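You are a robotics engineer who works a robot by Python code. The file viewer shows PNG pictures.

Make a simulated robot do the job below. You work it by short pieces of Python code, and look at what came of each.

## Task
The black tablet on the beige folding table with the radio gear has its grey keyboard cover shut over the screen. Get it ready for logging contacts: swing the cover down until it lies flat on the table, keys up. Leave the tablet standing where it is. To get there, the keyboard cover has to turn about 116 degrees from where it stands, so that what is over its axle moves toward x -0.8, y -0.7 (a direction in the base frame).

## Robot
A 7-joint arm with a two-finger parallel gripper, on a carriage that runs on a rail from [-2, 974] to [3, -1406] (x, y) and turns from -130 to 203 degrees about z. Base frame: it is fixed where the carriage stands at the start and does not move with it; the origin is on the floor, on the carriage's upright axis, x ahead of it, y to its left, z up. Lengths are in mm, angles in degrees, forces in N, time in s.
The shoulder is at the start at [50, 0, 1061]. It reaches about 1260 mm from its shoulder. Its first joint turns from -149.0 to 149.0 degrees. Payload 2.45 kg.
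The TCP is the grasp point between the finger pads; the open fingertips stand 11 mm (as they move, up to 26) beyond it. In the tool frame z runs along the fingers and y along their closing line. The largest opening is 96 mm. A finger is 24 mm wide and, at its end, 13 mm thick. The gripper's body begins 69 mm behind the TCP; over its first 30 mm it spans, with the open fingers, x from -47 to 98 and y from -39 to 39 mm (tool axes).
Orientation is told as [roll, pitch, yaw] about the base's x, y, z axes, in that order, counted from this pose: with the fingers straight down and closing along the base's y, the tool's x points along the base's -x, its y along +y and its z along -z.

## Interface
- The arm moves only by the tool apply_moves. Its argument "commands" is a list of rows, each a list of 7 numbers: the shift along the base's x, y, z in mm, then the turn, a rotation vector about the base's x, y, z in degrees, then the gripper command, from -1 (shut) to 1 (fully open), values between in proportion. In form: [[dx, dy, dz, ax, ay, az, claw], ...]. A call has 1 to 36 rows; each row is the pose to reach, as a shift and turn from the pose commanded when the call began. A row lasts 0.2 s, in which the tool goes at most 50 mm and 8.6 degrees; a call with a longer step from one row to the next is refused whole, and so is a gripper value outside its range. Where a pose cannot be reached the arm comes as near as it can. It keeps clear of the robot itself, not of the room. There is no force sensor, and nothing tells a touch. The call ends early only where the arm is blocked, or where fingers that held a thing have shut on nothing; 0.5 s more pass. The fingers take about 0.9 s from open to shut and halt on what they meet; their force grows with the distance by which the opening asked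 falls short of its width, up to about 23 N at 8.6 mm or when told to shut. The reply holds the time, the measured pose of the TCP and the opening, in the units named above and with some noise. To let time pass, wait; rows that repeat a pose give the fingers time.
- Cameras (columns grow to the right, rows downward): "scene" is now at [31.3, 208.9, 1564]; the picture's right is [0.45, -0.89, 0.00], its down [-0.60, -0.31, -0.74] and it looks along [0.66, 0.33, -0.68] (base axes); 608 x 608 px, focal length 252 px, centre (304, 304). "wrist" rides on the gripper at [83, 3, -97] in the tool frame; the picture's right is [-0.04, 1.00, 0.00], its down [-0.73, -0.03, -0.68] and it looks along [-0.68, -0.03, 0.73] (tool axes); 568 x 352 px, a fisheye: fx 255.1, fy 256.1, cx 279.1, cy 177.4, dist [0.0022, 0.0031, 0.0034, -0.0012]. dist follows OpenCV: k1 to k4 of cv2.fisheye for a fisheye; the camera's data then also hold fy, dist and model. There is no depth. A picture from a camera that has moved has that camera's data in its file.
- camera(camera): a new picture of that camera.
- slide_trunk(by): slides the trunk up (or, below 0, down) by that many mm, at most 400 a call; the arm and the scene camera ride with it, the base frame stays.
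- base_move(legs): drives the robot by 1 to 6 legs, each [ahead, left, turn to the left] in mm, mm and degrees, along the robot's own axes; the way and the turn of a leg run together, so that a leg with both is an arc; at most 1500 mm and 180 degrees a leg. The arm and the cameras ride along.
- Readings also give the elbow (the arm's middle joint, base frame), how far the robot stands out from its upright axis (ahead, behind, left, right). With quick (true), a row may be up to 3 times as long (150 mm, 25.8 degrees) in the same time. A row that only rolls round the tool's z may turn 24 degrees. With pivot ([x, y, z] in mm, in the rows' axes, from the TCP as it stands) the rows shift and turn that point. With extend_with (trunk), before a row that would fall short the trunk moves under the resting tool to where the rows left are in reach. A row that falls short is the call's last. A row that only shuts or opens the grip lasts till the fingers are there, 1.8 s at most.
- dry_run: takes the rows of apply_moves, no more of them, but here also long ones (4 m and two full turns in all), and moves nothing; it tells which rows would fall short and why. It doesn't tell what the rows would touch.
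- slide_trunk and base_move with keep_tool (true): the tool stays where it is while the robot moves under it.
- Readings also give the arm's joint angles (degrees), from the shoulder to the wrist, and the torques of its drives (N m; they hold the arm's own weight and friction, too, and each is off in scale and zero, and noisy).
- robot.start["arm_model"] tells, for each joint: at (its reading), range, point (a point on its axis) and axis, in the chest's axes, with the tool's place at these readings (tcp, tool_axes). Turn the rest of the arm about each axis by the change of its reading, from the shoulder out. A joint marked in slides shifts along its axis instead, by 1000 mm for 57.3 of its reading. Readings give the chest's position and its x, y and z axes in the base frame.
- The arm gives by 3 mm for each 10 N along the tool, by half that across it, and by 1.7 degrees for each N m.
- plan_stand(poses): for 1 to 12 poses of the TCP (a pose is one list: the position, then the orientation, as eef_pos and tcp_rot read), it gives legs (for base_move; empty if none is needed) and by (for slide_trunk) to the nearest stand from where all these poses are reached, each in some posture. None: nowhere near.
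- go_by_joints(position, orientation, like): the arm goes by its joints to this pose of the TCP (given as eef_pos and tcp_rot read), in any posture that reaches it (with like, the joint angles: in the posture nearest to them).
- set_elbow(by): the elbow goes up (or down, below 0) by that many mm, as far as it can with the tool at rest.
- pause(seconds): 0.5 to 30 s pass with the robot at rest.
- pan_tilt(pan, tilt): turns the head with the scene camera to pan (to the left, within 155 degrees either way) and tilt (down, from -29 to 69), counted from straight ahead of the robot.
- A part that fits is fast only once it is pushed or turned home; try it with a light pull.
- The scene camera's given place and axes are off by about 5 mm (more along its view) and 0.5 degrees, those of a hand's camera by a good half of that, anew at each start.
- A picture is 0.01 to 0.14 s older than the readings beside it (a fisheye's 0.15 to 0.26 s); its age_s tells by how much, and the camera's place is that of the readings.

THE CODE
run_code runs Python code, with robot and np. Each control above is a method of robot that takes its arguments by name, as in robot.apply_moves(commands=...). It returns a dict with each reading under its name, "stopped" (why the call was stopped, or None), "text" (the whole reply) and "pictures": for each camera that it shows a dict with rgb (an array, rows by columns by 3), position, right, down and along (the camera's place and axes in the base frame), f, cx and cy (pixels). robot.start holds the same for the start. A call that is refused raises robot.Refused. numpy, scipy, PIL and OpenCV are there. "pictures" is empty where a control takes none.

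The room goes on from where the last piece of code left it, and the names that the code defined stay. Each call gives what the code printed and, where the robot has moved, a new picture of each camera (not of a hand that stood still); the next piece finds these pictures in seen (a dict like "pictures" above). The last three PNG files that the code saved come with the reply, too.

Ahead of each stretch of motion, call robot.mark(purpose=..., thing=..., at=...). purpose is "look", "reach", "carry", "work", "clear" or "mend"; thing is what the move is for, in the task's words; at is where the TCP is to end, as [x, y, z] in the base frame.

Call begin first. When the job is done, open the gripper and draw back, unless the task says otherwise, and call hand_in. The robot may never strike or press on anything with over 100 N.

Request:
begin()

```text
The code runs in /workdir/runs/start0.
clock: 0.0
eef_pos: [372.2, 834.1, 1115.6]
tcp_rot: [0.0, 0.0, -0.1]
opening: 95.8
joint angles: [-68.8, 106.9, 15.1, 12.1, 0.0, -106.9, 68.8]
joint torques: [-0.38, 33.04, 10.41, 9.26, -0.05, -0.03, -0.3]
elbow: [336.6, 744.2, 1302.9]
trunk travel left (down, up): [-566.0, 144.0]
robot x, y, heading: [-1.2, -0.0, 0.0]
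stands out: [421.0, 218.0, 1184.0, 1616.0]
chest position: [0.3, -0.0, 1060.8]
chest axes: [[1.0, 0.0, 0.0], [0.0, 1.0, 0.0], [0.0, 0.0, 1.0]]
head pan, tilt: [27.0, 42.7]
at 0 s; pictures: scene, wrist
```

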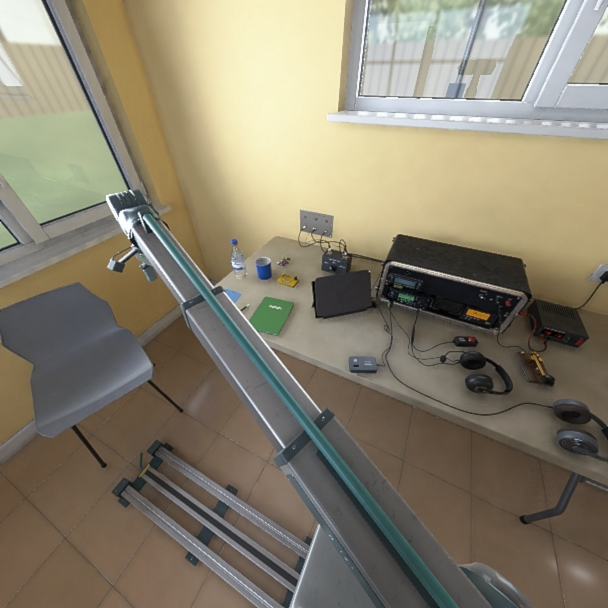

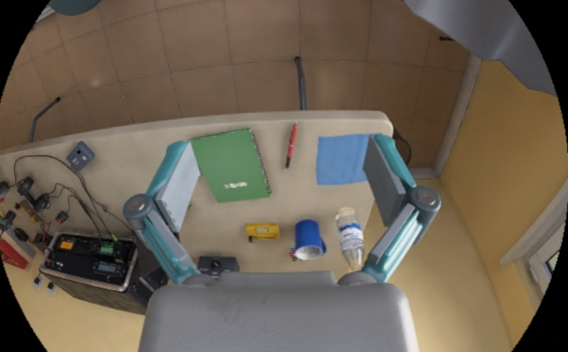

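```python
import cv2
from PIL import Image
print({k:v for k,v in robot.start.items() if k not in('pictures',)})
for k,p in robot.start['pictures'].items():
    print(k,{a:b for a,b in p.items() if a!='rgb'})
def crop(p,box,s,name):
    im=Image.fromarray(p['rgb'] if isinstance(p,dict) else p).crop(box)
    im=im.resize((int(im.width*s),int(im.height*s)),Image.BICUBIC); im.save(name)
S0=robot.start['pictures']['scene'];W0=robot.start['pictures']['wrist']
crop(S0,(290,240,410,340),8,'a.png')
crop(W0,(0,150,240,352),4,'b.png')
```

```text
{'stopped': None, 'text': 'clock: 0.0\neef_pos: [372.2, 834.1, 1115.6]\ntcp_rot: [0.0, 0.0, -0.1]\nopening: 95.8\njoint angles: [-68.8, 106.9, 15.1, 12.1, 0.0, -106.9, 68.8]\njoint torques: [-0.38, 33.04, 10.41, 9.26, -0.05, -0.03, -0.3]\nelbow: [336.6, 744.2, 1302.9]\ntrunk travel left (down, up): [-566.0, 144.0]\nrobot x, y, heading: [-1.2, -0.0, 0.0]\nstands out: [421.0, 218.0, 1184.0, 1616.0]\nchest position: [0.3, -0.0, 1060.8]\nchest axes: [[1.0, 0.0, 0.0], [0.0, 1.0, 0.0], [0.0, 0.0, 1.0]]\nhead pan, tilt: [27.0, 42.7]', 'clock': 0.0, 'eef_pos': [372.2, 834.1, 1115.6], 'tcp_rot': [0.0, 0.0, -0.1], 'opening': 95.8, 'joint angles': [-68.8, 106.9, 15.1, 12.1, 0.0, -106.9, 68.8], 'joint torques': [-0.38, 33.04, 10.41, 9.26, -0.05, -0.03, -0.3], 'elbow': [336.6, 744.2, 1302.9], 'trunk travel left (down, up)': [-566.0, 144.0], 'robot x, y, heading': [-1.2, -0.0, 0.0], 'stands out': [421.0, 218.0, 1184.0, 1616.0], 'chest position': [0.3, -0.0, 1060.8], 'chest axes': [[1.0, 0.0, 0.0], [0.0, 1.0, 0.0], [0.0, 0.0, 1.0]], 'head pan, tilt': [27.0, 42.7], 'arm_model': {'at': [-68.84, 106.88, 15.12, 12.06, -0.01, -106.88, 68.84], 'range': [[-147.0, 147.0], [38.0, 138.0], [0.0, 17.0], [0.0, 17.0], [-164.0, 164.0], [-115.0, 115.0], [-172.0, 172.0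]], 'point': [[50.0, 0.0, -130.0], [50.0, 0.0, 0.0], [258.6, 538.9, 175.3], [338.3, 744.6, 242.3], [338.3, 744.6, 242.3], [372.8, 833.9, 271.3], [372.8, 833.9, 206.3]], 'axis': [[0.0, 0.0, -1.0], [0.9326, -0.361, 0.0], [0.3455, 0.8924, 0.2904], [0.3455, 0.8924, 0.2904], [0.3455, 0.8924, 0.2904], [0.9325, -0.3611, 0.0001], [0.0001, 0.0, -1.0]], 'slides': [False, False, True, True, False, False, False], 'tcp': [372.8, 833.8, 54.7], 'tool_axes': [[-1.0, 0.0, -0.0001], [0.0, 1.0, 0.0], [0.0001, 0.0, -1.0]]}}
scene {'position': array([  31.3,  208.9, 1564. ]), 'right': array([ 0.4541, -0.891 ,  0.    ]), 'down': array([-0.6039, -0.3078, -0.7352]), 'along': array([ 0.655 ,  0.3338, -0.6778]), 'f': 251.7, 'cx': 304.0, 'cy': 304.0, 'age_s': 0.09}
wrist {'position': array([ 290.3,  837.9, 1212.3]), 'right': array([0.0395, 0.9992, 0.001 ]), 'down': array([ 0.7332, -0.0296,  0.6793]), 'along': array([ 0.6788, -0.0261, -0.7338]), 'f': 255.1, 'cx': 279.1, 'cy': 177.4, 'fy': 256.1, 'dist': array([ 0.0022,  0.0031,  0.0034, -0.0012]), 'model': 'fisheye', 'age_s': 0.232}
at 0 s; pictures: a.png, b.png
```

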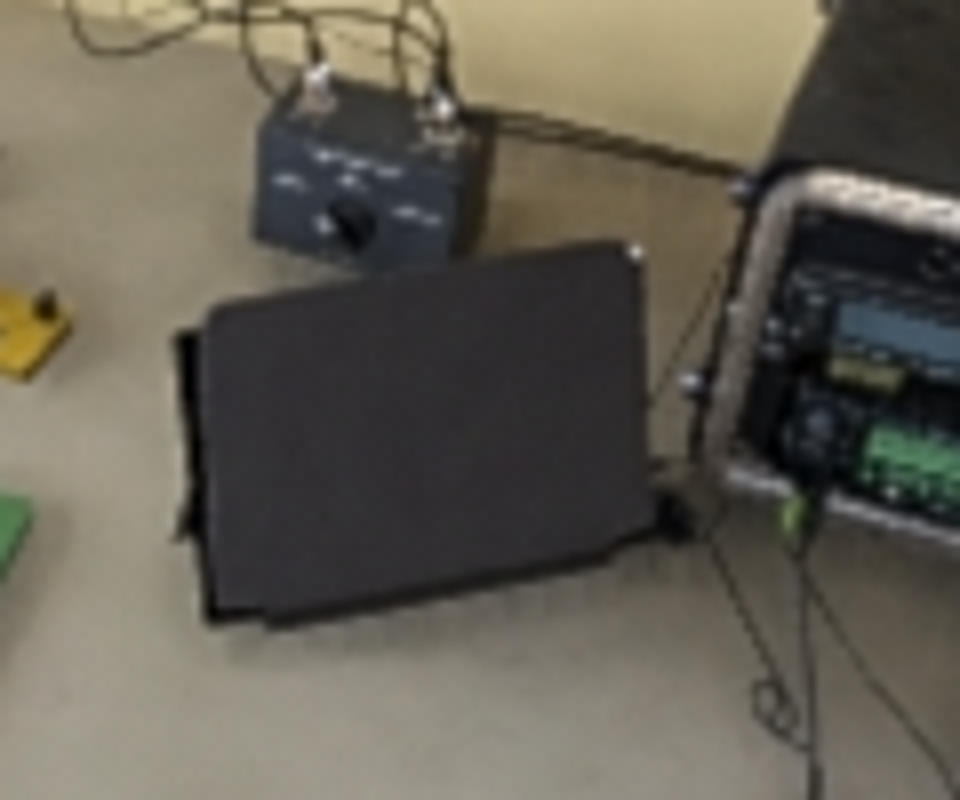

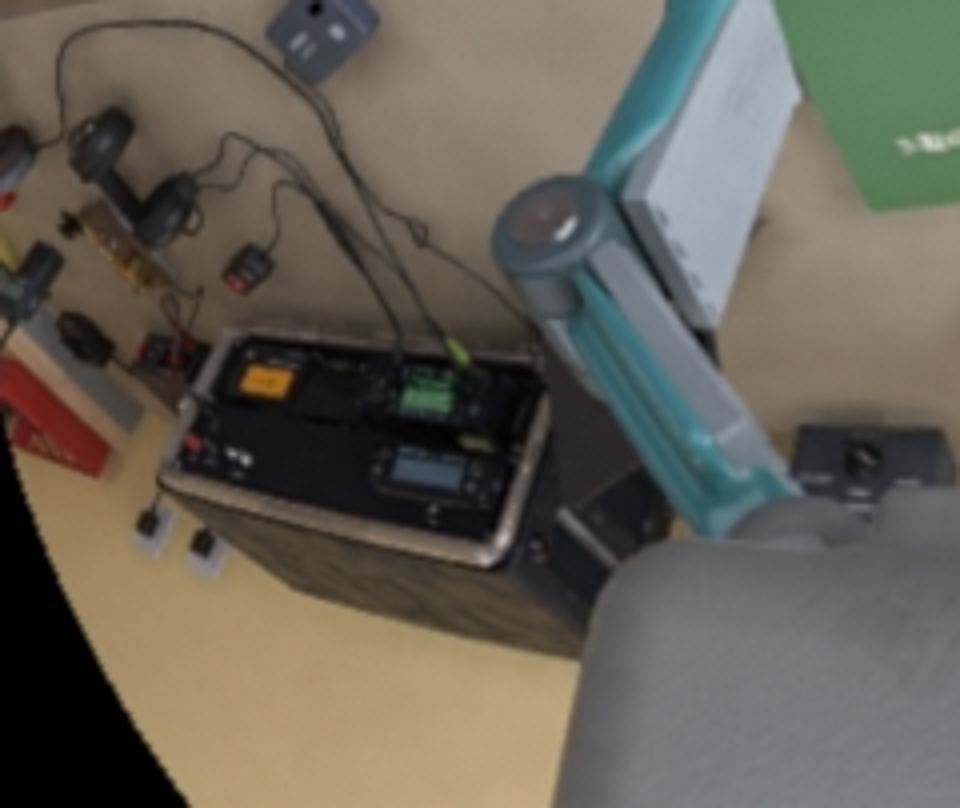

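```python
np.set_printoptions(precision=2,suppress=True)
def ray(p,u,v):
    if p.get('model')=='fisheye':
        K=np.array([[p['f'],0,p['cx']],[0,p['fy'],p['cy']],[0,0,1.]])
        xd=(u-p['cx'])/p['f'];yd=(v-p['cy'])/p['fy'];td=np.hypot(xd,yd);t=td;k=p['dist']
        for _ in range(20): t=td/(1+k[0]*t**2+k[1]*t**4+k[2]*t**6+k[3]*t**8)
        s=np.sin(t)/max(td,1e-9); d=np.array([xd*s,yd*s,np.cos(t)])
    else:
        d=np.array([(u-p['cx'])/p['f'],(v-p['cy'])/p['f'],1.])
    d=d[0]*np.array(p['right'])+d[1]*np.array(p['down'])+d[2]*np.array(p['along'])
    return np.array(p['position'],float),d/np.linalg.norm(d)
def proj(p,X):
    X=np.atleast_2d(X)-np.array(p['position'])
    x=X@np.array(p['right']);y=X@np.array(p['down']);z=X@np.array(p['along'])
    if p.get('model')=='fisheye':
        r=np.hypot(x,y);t=np.arctan2(r,z);k=p['dist'];td=t*(1+k[0]*t**2+k[1]*t**4+k[2]*t**6+k[3]*t**8)
        return np.c_[p['cx']+p['f']*td*x/np.maximum(r,1e-9),p['cy']+p['fy']*td*y/np.maximum(r,1e-9)]
    return np.c_[p['cx']+p['f']*x/z,p['cy']+p['f']*y/z]
def tri(obs):
    A=np.zeros((3,3));b=np.zeros(3)
    for p,u,v in obs:
        o,d=ray(p,u,v);M=np.eye(3)-np.outer(d,d);A+=M;b+=M@o
    X=np.linalg.solve(A,b)
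    return X,[np.round(proj(p,X)[0]-[u,v],1).tolist() for p,u,v in obs]
def onz(p,u,v,z):
    o,d=ray(p,u,v);return o+d*(z-o[2])/d[2]
def avg(cam,n=6):
    ps=[robot.camera(camera=cam)['pictures'][cam] for _ in range(n)]
    p=dict(ps[-1]);p['rgb']=np.clip(np.mean([q['rgb'].astype(float) for q in ps],0)+.5,0,255).astype(np.uint8)
    p['flt']=np.mean([q['rgb'].astype(float) for q in ps],0)
    for k in('position','right','down','along'):p[k]=np.mean([q[k] for q in ps],0)
    return p
def view(p,box,s,name,gamma=1,pts=None,lines=None,grid=10):
    im=p.get('flt',p['rgb']).astype(np.float32)
    im=255*(im/255)**gamma
    x0,y0,x1,y1=box
    im=cv2.resize(im[y0:y1,x0:x1],None,fx=s,fy=s,interpolation=cv2.INTER_CUBIC)
    im=np.ascontiguousarray(np.clip(im,0,255).astype(np.uint8))
    T=lambda q:(int(round((q[0]-x0+.5)*s-.5)),int(round((q[1]-y0+.5)*s-.5)))
    if grid:
        for x in range((x0//grid+1)*grid,x1,grid):
            X=T((x,0))[0];cv2.line(im,(X,0),(X,8),(255,255,0),1);cv2.putText(im,str(x),(X-13,20),0,.4,(255,0,0),1)
        for y in range((y0//grid+1)*grid,y1,grid):
            Y=T((0,y))[1];cv2.line(im,(0,Y),(8,Y),(255,255,0),1);cv2.putText(im,str(y),(10,Y+4),0,.4,(255,0,0),1)
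    if pts is not None:
        for q in proj(p,pts):cv2.circle(im,T(q),3,(255,0,0),1)
    if lines is not None:
        for L in lines:
            L=np.array(L,float)
            for a,b in zip(L[:-1],L[1:]):
                q=proj(p,np.linspace(a,b,20))
                for i in range(19):cv2.line(im,T(q[i]),T(q[i+1]),(0,255,0),1,cv2.LINE_AA)
    Image.fromarray(im).save(name)
S0=avg('scene');W0=avg('wrist')
view(S0,(205,225,405,385),5,'a.png')
view(W0,(170,100,400,280),4,'b.png')
view(S0,(300,255,390,330),11,'c.png',gamma=.55)
```

```text
at 0 s; pictures: a.png, b.png, c.png
```

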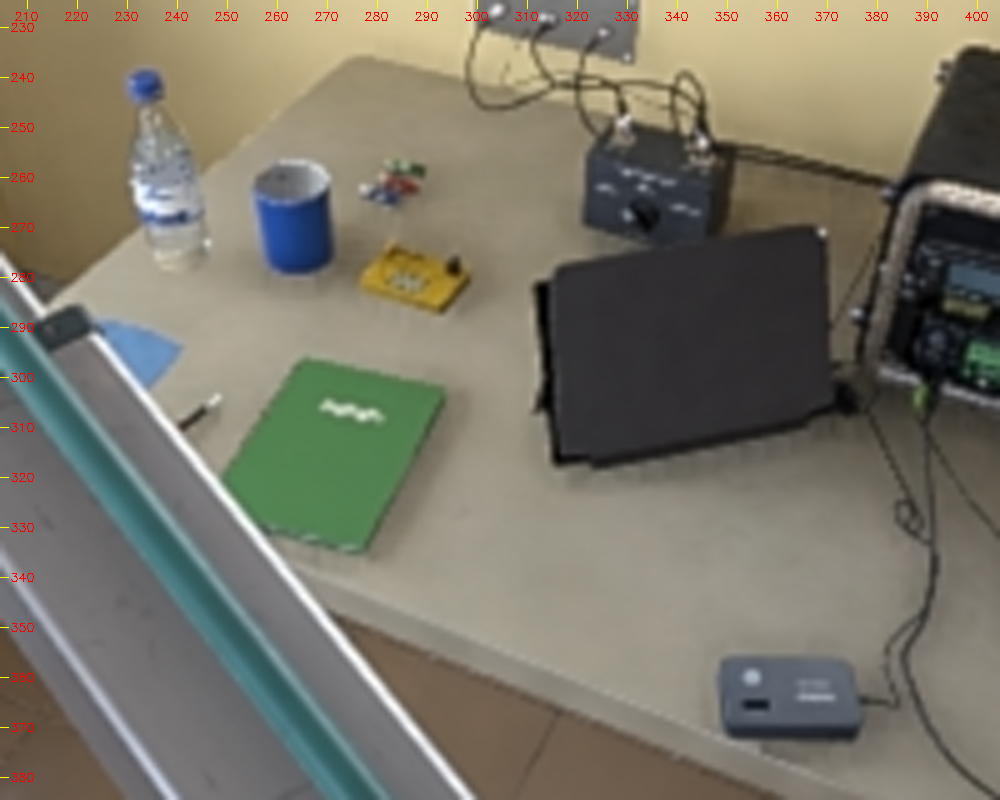

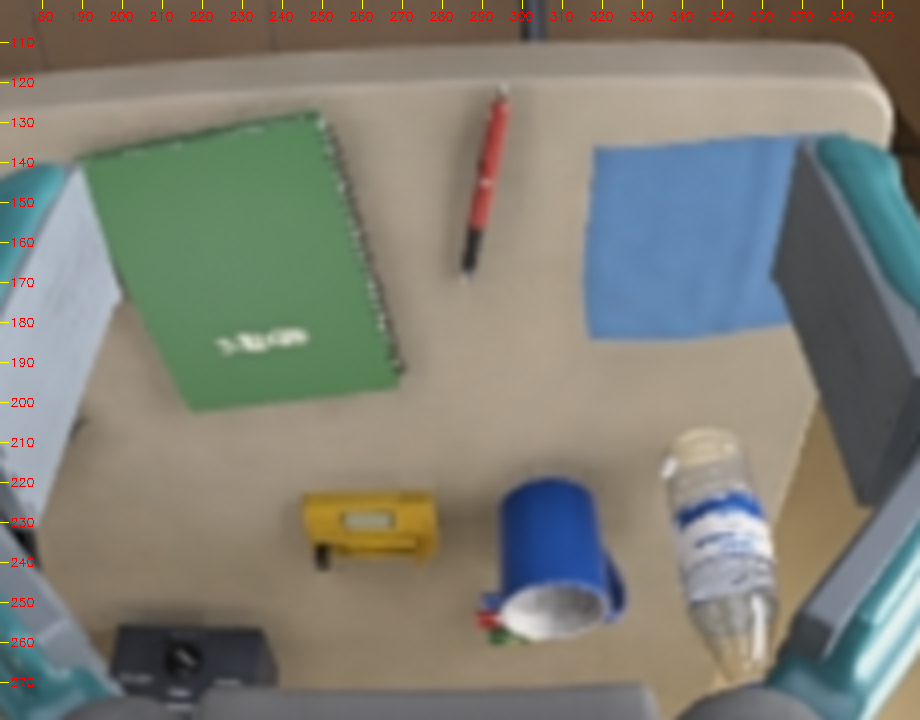

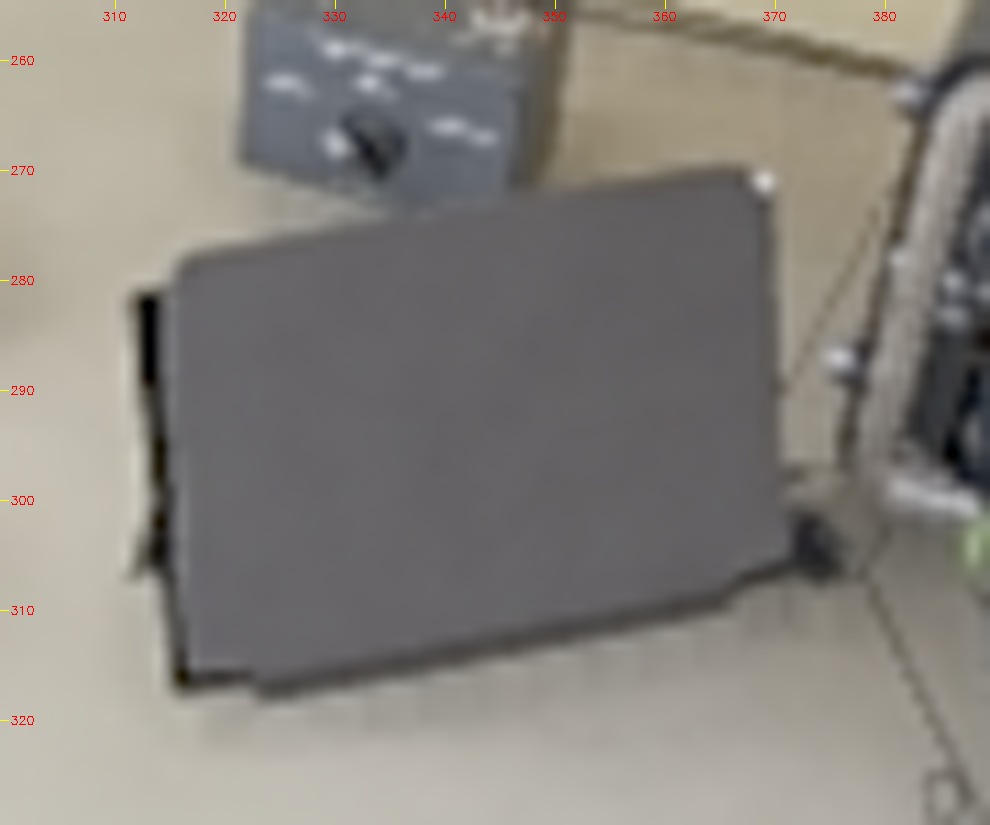

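```python
for n,s,w in [('nb far right',(293.3,301.8),(217,202)),('nb far left',(265,296),(269.5,196.5)),('cloth',(241,294),(317,184)),('pen',(248.5,304),(285.7,169.5)),('logo',(275,306.7),(235,184.5)),('knob',(333.3,267.7),(215,263.7)),('greenplug',(388.8,304),(114.5,237.5))]:
    print(n,*tri([(S0,*s),(W0,*w)]))
for z in (730,740,750):
    print(z,[onz(S0,*q,z) for q in[(315.5,317.3),(323,318),(366,309.6),(372,306.5),(312,281)]])
view(W0,(110,190,210,320),8,'b.png',gamma=.55)
```

```text
nb far right [788.61 651.97 767.05] [[-0.1, 0.5], [0.1, 1.0]]
nb far left [766.17 794.95 767.94] [[0.0, -0.1], [-0.0, -0.1]]
cloth [733.61 915.21 759.81] [[0.0, -0.2], [-0.1, -0.4]]
pen [688.62 838.41 757.9 ] [[-0.1, 0.4], [0.1, 0.8]]
logo [723.42 712.19 766.51] [[-0.1, 0.2], [0.0, 0.4]]
knob [1097.17  576.64  791.9 ] [[-0.0, 0.9], [0.3, 1.2]]
greenplug [923.07 245.6  811.91] [[-0.1, 0.7], [0.1, 0.9]]
730 [array([780.57, 531.06, 730.  ]), array([792.19, 498.34, 730.  ]), array([936.5 , 338.03, 730.  ]), array([970.7 , 318.49, 730.  ]), array([1021.  ,  664.55,  730.  ])]
740 [array([771.58, 527.19, 740.  ]), array([783.06, 494.87, 740.  ]), array([925.65, 336.48, 740.  ]), array([959.43, 317.18, 740.  ]), array([1009.14,  659.09,  740.  ])]
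750 [array([762.6 , 523.33, 750.  ]), array([773.94, 491.4 , 750.  ]), array([914.79, 334.93, 750.  ]), array([948.17, 315.87, 750.  ]), array([997.27, 653.62, 750.  ])]
at 0 s; pictures: b.png
```

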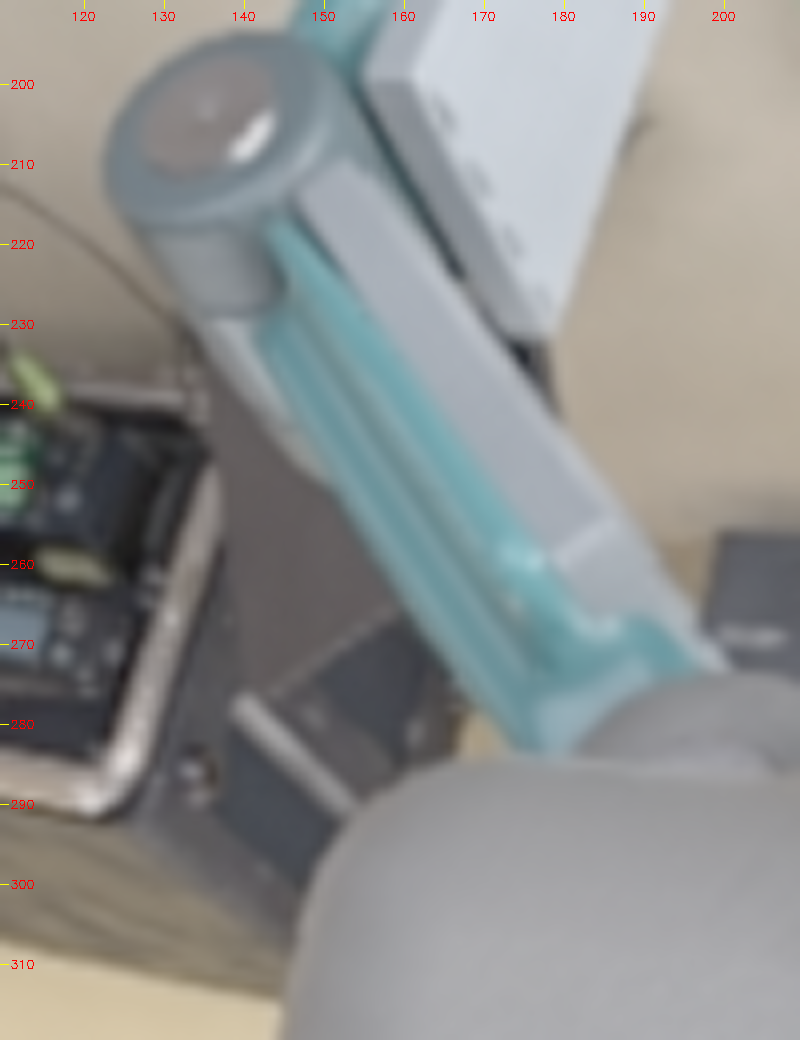

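```python
from scipy.spatial.transform import Rotation as Rot, Slerp
ZT=757
A=onz(S0,323,317,ZT+5);B=onz(S0,366,308.7,ZT+5)
h=(B-A)/np.linalg.norm(B-A);nb=np.array([-h[1],h[0],0]);print(A,B,h,nb)
up=np.array([0,0,1.])
c=np.cos(np.radians(26))*up+np.sin(np.radians(26))*nb;N=np.cross(h,c)
def onplane(p,u,v,P,N):
    o,d=ray(p,u,v);return o+d*((P-o)@N)/(d@N)
M=(A+B)/2
for q in[(315.3,277.8),(369.7,269.2),(316.7,315.6),(371.5,305),(312,281)]:
    X=onplane(S0,*q,M,N);print(X,(X-M)@h,(X-M)@c)
print('table edge',[onz(S0,*q,ZT) for q in[(270,340),(350,372)]])
print('powerbank',[onz(S0,*q,ZT+15) for q in[(349,356),(375,356)]])
print('cable',[onz(S0,*q,ZT) for q in[(378,306),(386,327),(391,340),(383,355)]])
R0=np.diag([-1.,1,-1])
def Rof(rpy):return Rot.from_euler('xyz',rpy,degrees=True).as_matrix()@R0
def rpyof(R):return Rot.from_matrix(R@R0.T).as_euler('xyz',degrees=True)
cmdP=np.array(robot.start['eef_pos']);cmdR=Rof(robot.start['tcp_rot']);cmdG=1.
def rows_of(poses):
    return [list(map(float,np.r_[P-cmdP,Rot.from_matrix(R@cmdR.T).as_rotvec(degrees=True),g])) for P,R,g in poses]
def seg(P0,Ra,g0,P1,Rb,g1,step=40,ang=7,n=None,ease=True):
    d=np.linalg.norm(P1-P0);rv=Rot.from_matrix(Rb@Ra.T).as_rotvec();a=np.degrees(np.linalg.norm(rv))
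    if n is None:n=max(1,int(np.ceil(max(d/step,a/ang)*(1.25 if ease else 1))))
    out=[]
    for i in range(1,n+1):
        t=i/n
        if ease:t=.5*t+.5*(3*t*t-2*t**3)
        out.append((P0+(P1-P0)*t,Rot.from_rotvec(rv*t).as_matrix()@Ra,g0+(g1-g0)*t))
    return out
def run(poses,**kw):
    global cmdP,cmdR,cmdG
    r=robot.apply_moves(commands=rows_of(poses),**kw)
    print(r['text'])
    cmdP,cmdR,cmdG=poses[-1]
    if r['stopped']:print('STOPPED',r['stopped']);cmdP=np.array(r['eef_pos']);cmdR=Rof(r['tcp_rot'])
    return r
P1=np.array([780,620,1010.]);R1=Rof([0,0,-47.5])
ps=seg(cmdP,cmdR,1,P1,R1,1)
print(len(ps),robot.dry_run(commands=rows_of(ps))['text'])
```

```text
[768.67 489.74 762.  ] [907.58 334.82 762.  ] [ 0.67 -0.74  0.  ] [0.74 0.67 0.  ]
[816.33 555.39 924.62] -121.09296237992508 180.93555081390514
[983.37 368.63 923.96] 129.46538086311054 180.19233533071207
[753.9  514.2  772.93] -132.10857431628796 12.160847487190214
[930.54 317.63 773.52] 132.16871219588478 12.81297362401725
[802.13 563.78 914.44] -136.82518642605888 169.6020752867864
table edge [array([554.17, 631.63, 757.  ]), array([560.6 , 289.75, 757.  ])]
powerbank [array([614.95, 314.77, 772.  ]), array([659.73, 226.92, 772.  ])]
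cable [array([956.42, 290.82, 757.  ]), array([841.3 , 225.58, 757.  ]), array([779.17, 190.14, 757.  ]), array([690.32, 200.88, 757.  ])]
15 every row is in reach
at 0 s; pictures: scene, wrist
```

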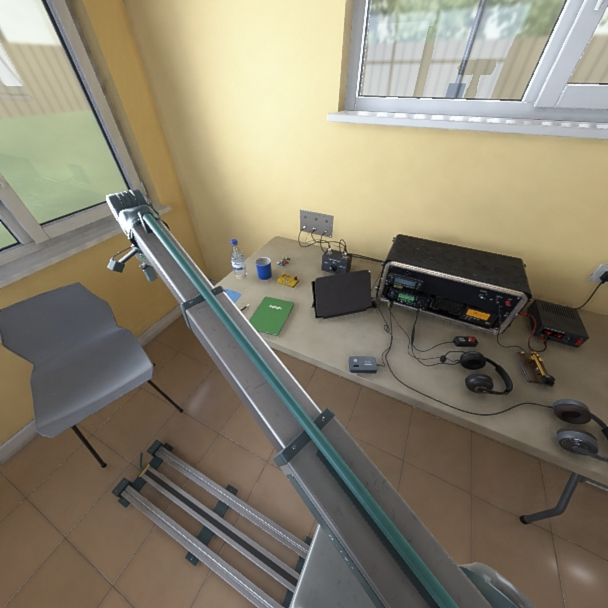

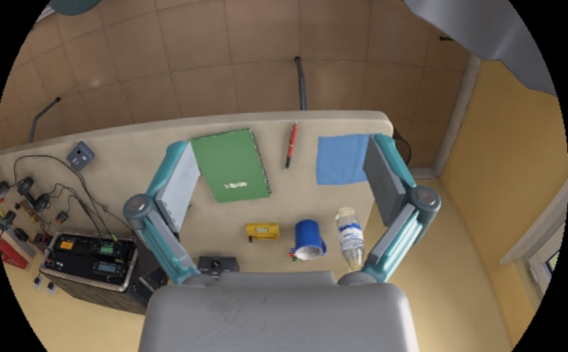

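```python
P1=np.array([785,600,1000.]);R1=Rof([0,0,-48])
robot.mark(purpose="reach",thing="keyboard cover",at=P1.tolist())
r=run(seg(cmdP,cmdR,1,P1,R1,1))
S1=avg('scene');W1=avg('wrist')
view(W1,(180,70,380,280),5,'a.png',gamma=.6)
```

```text
clock: 3.8
eef_pos: [784.1, 599.1, 999.0]
tcp_rot: [-0.1, 0.2, -47.7]
opening: 95.8
joint angles: [-39.1, 99.3, 15.7, 13.0, 0.1, -99.4, 86.9]
joint torques: [0.5, 33.93, 5.55, 5.78, -0.16, -0.11, -0.18]
elbow: [708.6, 537.7, 1202.0]
joints allow a turn about the tool's z of: [80.0, -260.0]
trunk travel left (down, up): [-566.0, 144.0]
robot x, y, heading: [-1.2, -0.0, 0.0]
stands out: [840.0, 219.0, 1184.0, 1616.0]
chest position: [0.2, -0.0, 1060.8]
chest axes: [[1.0, 0.0001, 0.0001], [-0.0001, 1.0, 0.0], [-0.0001, 0.0, 1.0]]
head pan, tilt: [27.0, 42.7]
at 4 s; pictures: scene, wrist, a.png
```

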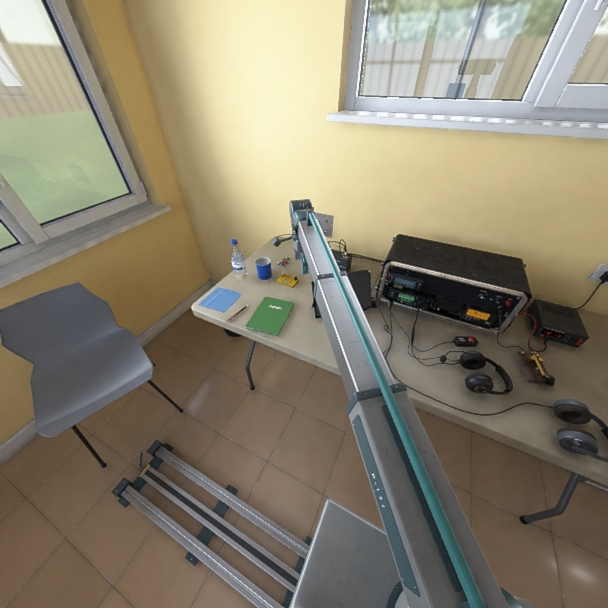

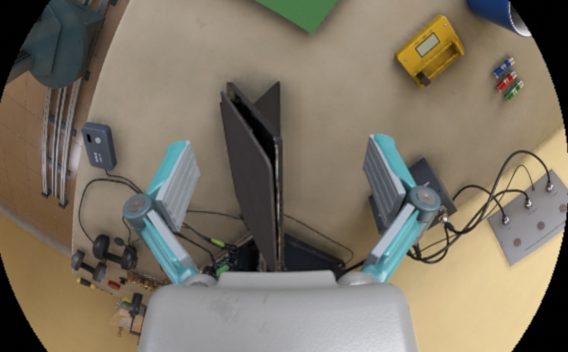

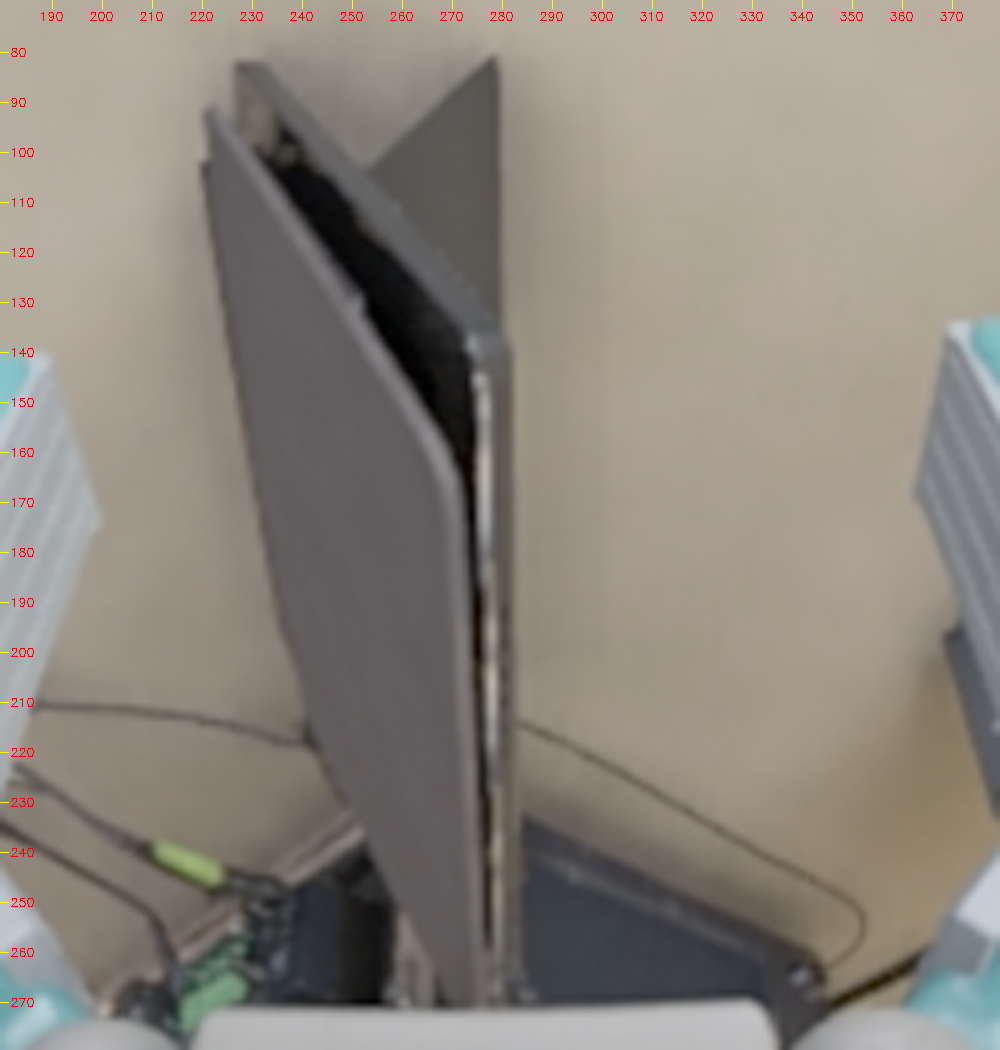

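```python
view(W1,(210,70,300,180),10,'a.png',gamma=.6)
view(S0,(305,270,335,325),18,'b.png',gamma=.6,grid=5)
def loc(X):X=np.array(X)-M;return np.array([X@h,X@nb,X[2]+M[2]])
for n,s,w in [('tab TL',(312,281),(280.5,137)),('cov TL',(315.8,278.3),(269,161)),('tab BL',(315.4,317.5),(226.5,81.8)),('cov BL',(316.8,315.5),(220.7,92)),('hinge L',(322.7,317.5),(219.8,102)),('kick',(311.7,307.3),(278.8,80.5)),('nb',(293.3,301.8),(313,33)),('greenplug',(388.8,304),(217,242))]:
    X,e=tri([(S0,*s),(W1,*w)]);print(n,X,loc(X),e)
X,e=tri([(S0,369.3,269.8),(W0,140,279)]);print('TR',X,loc(X),e)
print(loc(W1['position']),W1['position'],W1['along'])
```

```text
tab TL [813.11 567.29 907.35] [-132.1    84.86  907.35] [[0.3, -0.3], [-0.5, -2.1]]
cov TL [813.93 551.1  926.13] [-119.5    74.67  926.13] [[0.2, -0.2], [-0.3, -1.3]]
tab BL [757.04 517.68 758.93] [-132.61   10.    758.93] [[0.8, -0.4], [-0.3, -2.7]]
cov BL [756.39 509.68 777.19] [-127.08    4.17  777.19] [[1.1, -0.6], [-0.5, -4.0]]
hinge L [766.7  487.31 764.2 ] [-103.54   -3.09  764.2 ] [[0.7, -0.4], [-0.3, -2.3]]
kick [814.13 563.26 754.14] [-128.42   82.93  754.14] [[0.8, -0.4], [-0.3, -2.9]]
nb [798.88 648.67 766.38] [-202.19  128.6   766.38] [[1.5, -0.4], [0.2, -5.8]]
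greenplug [915.87 246.04 820.19] [175.67 -53.1  820.19] [[-0.1, 0.3], [0.2, 0.6]]
TR [974.51 368.34 926.7 ] [123.77  72.21 926.7 ] [[0.0, -0.1], [-0.0, -0.1]]
[-256.03   88.52 1096.4 ] [ 733.1  662.  1096.4] [ 0.43 -0.52 -0.73]
at 4 s; pictures: a.png, b.png
```

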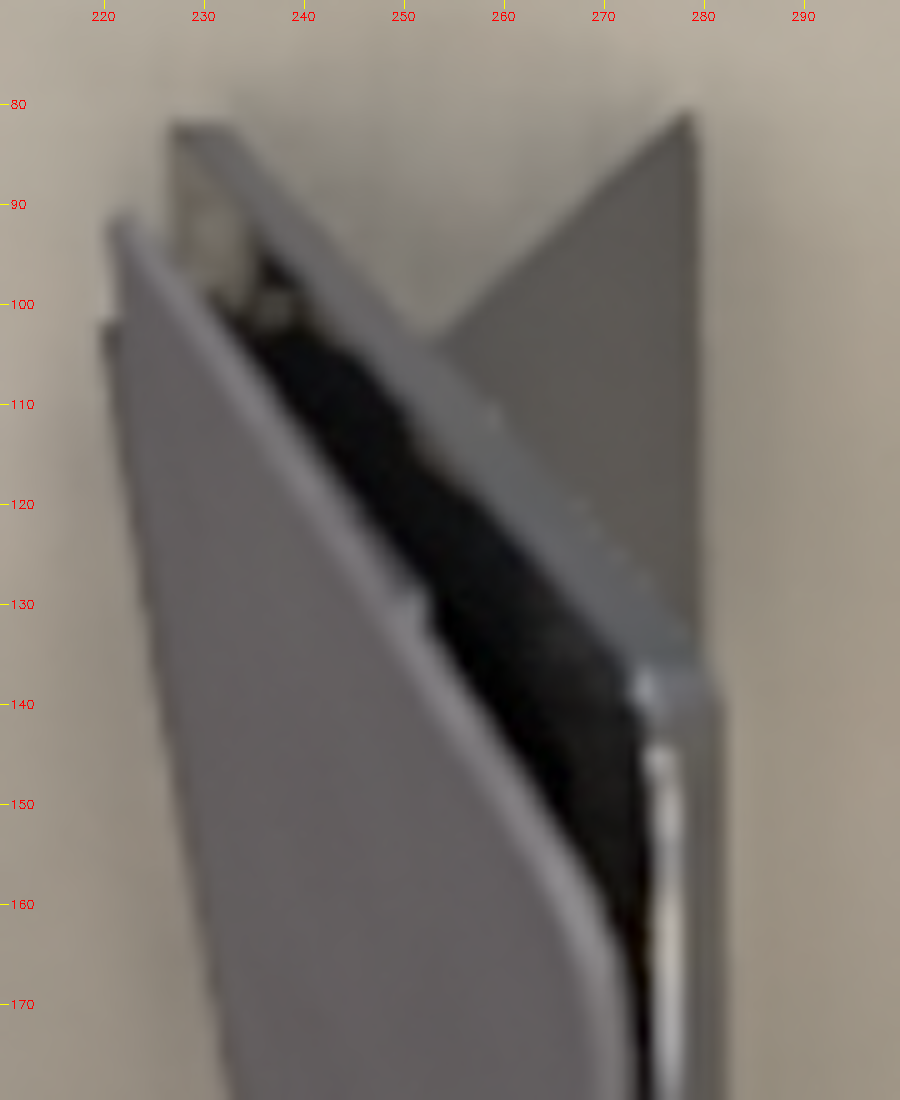

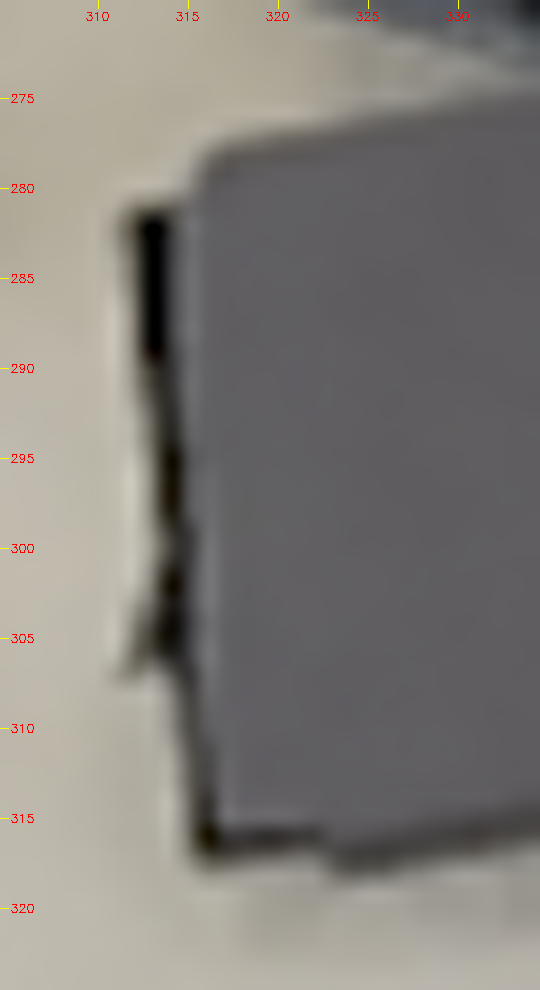

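```python
view(W1,(290,0,568,130),5,'a.png',gamma=.8)
view(W1,(400,140,568,280),6,'b.png',gamma=.8)
view(W1,(60,110,240,290),6,'c.png',gamma=.7)
```

```text
at 4 s; pictures: a.png, b.png, c.png
```

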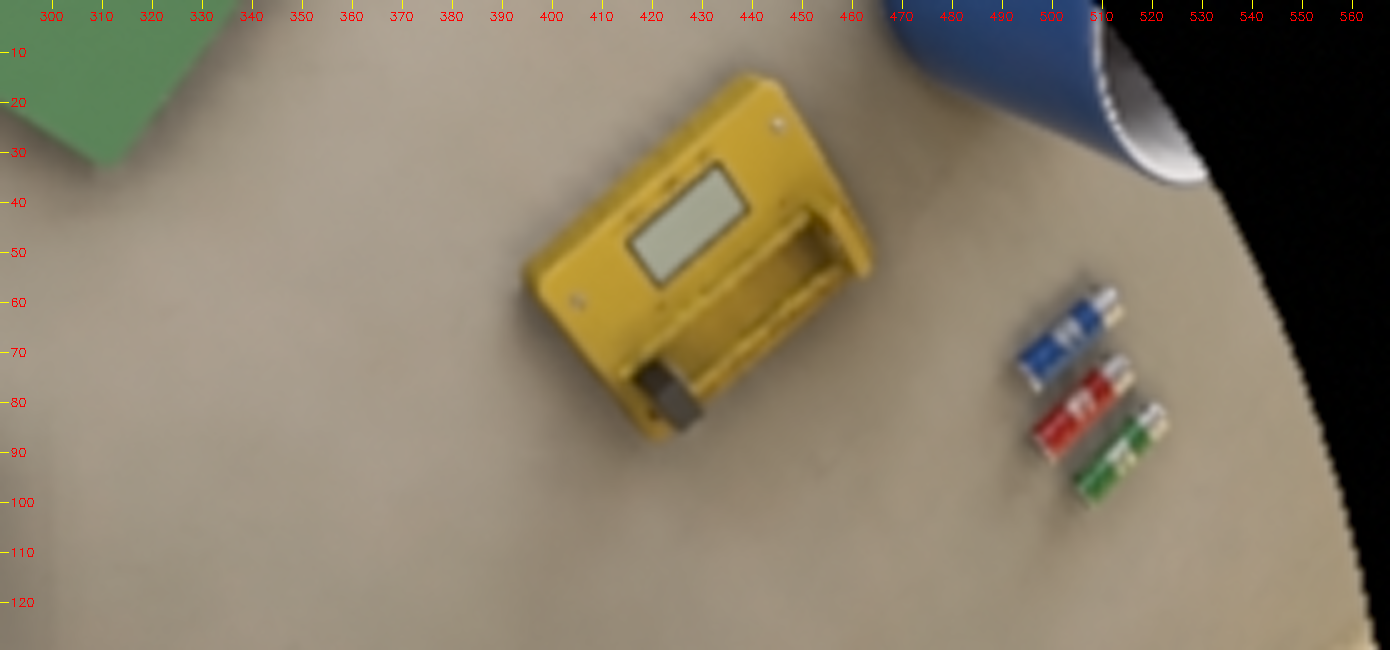

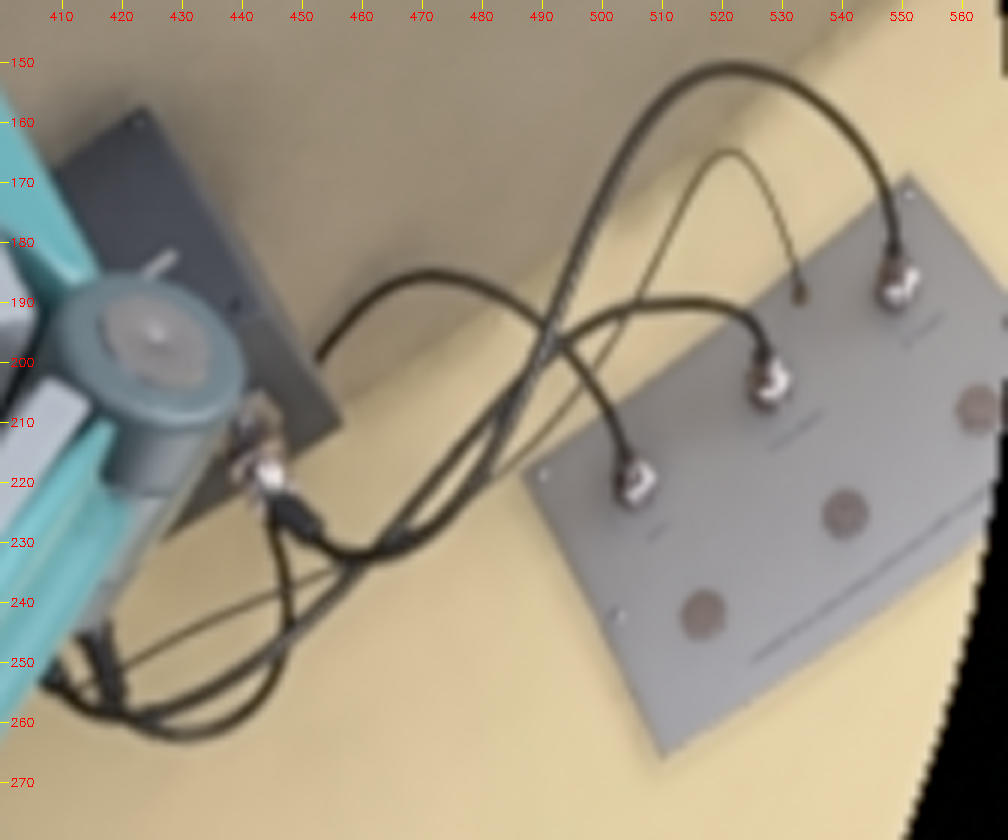

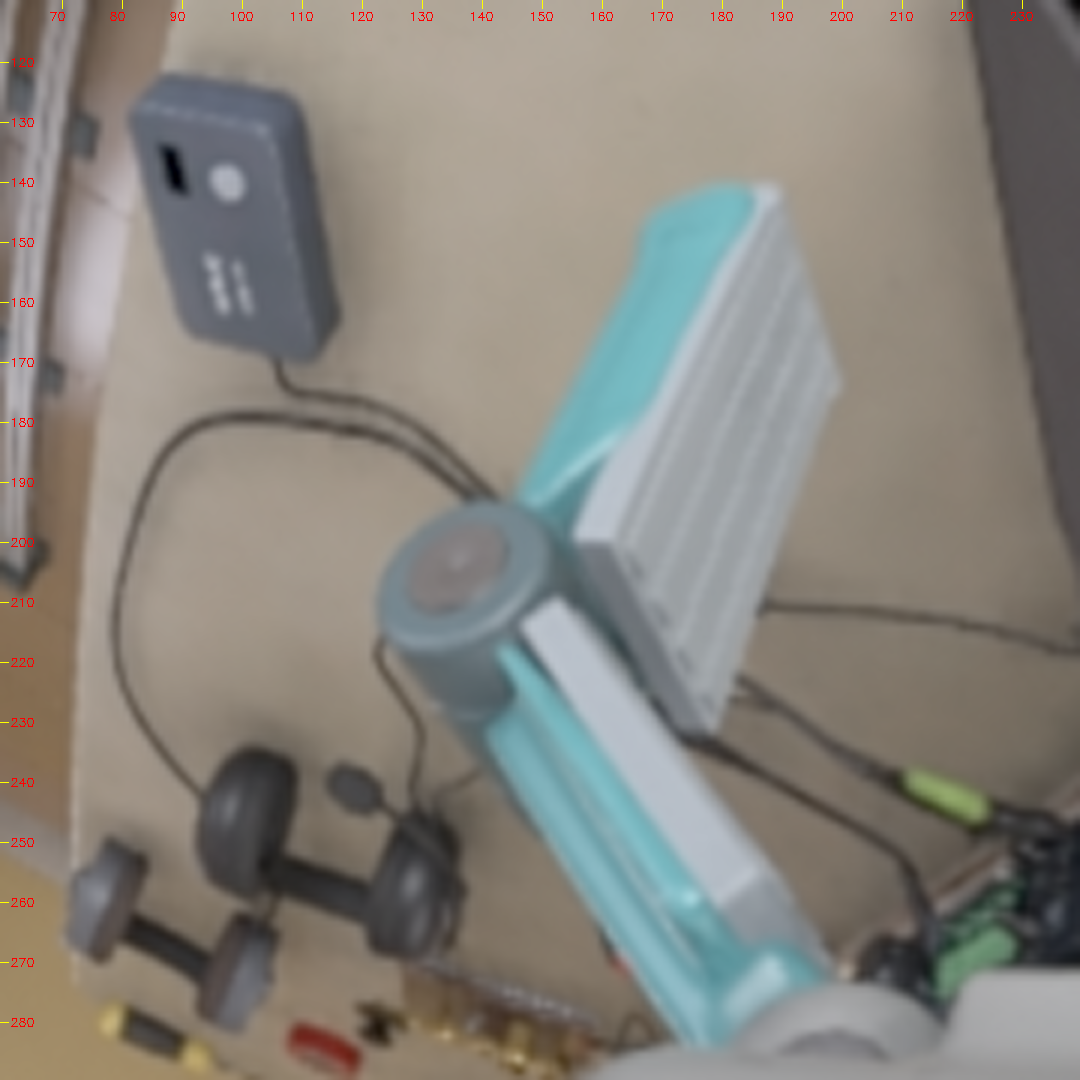

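```python
view(S0,(265,200,360,305),10,'a.png',gamma=.8)
view(S0,(340,290,410,380),10,'b.png',gamma=.7)
view(W0,(55,130,135,250),8,'c.png',gamma=.7)
```

```text
at 4 s; pictures: a.png, b.png, c.png
```

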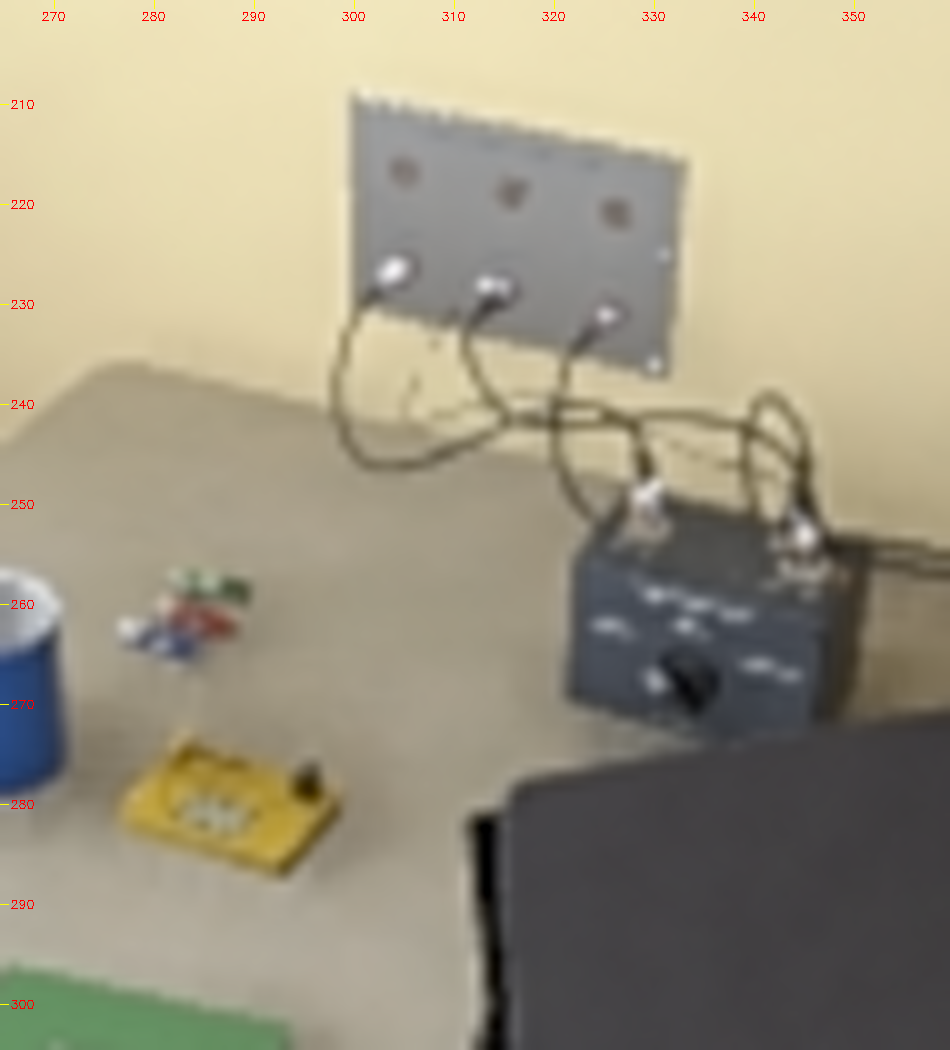

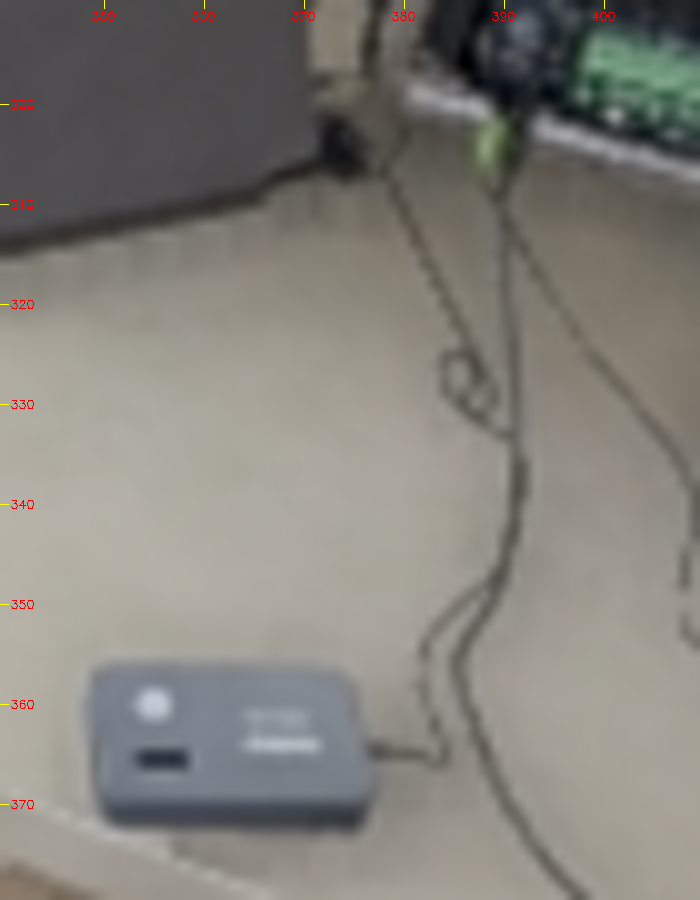

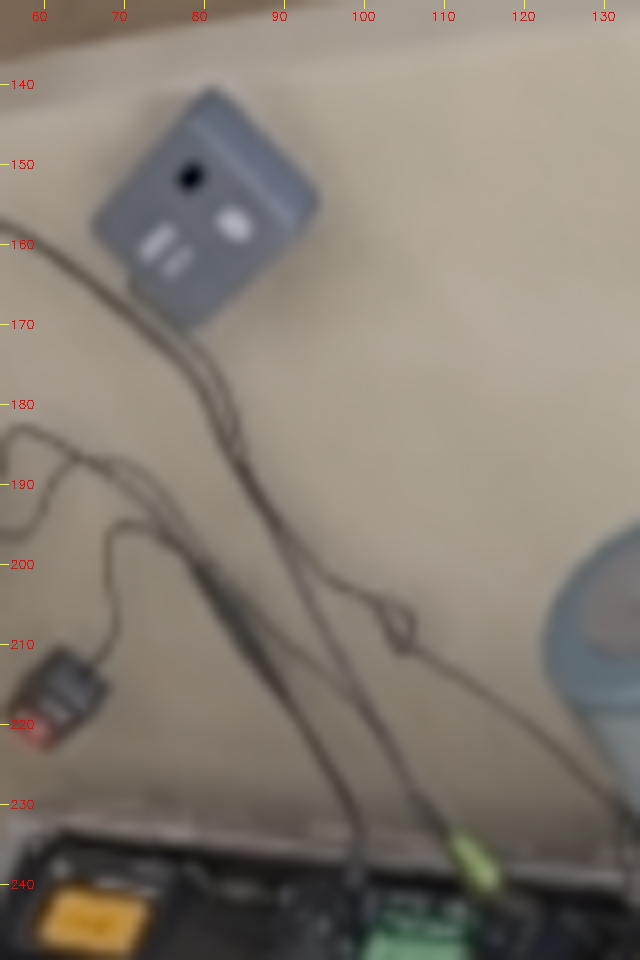

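```python
view(W1,(145,130,215,240),9,'a.png',gamma=1)
view(W1,(350,125,420,240),9,'b.png',gamma=1)
view(W0,(195,180,305,275),9,'c.png',gamma=.8)
```

```text
at 4 s; pictures: a.png, b.png, c.png
```

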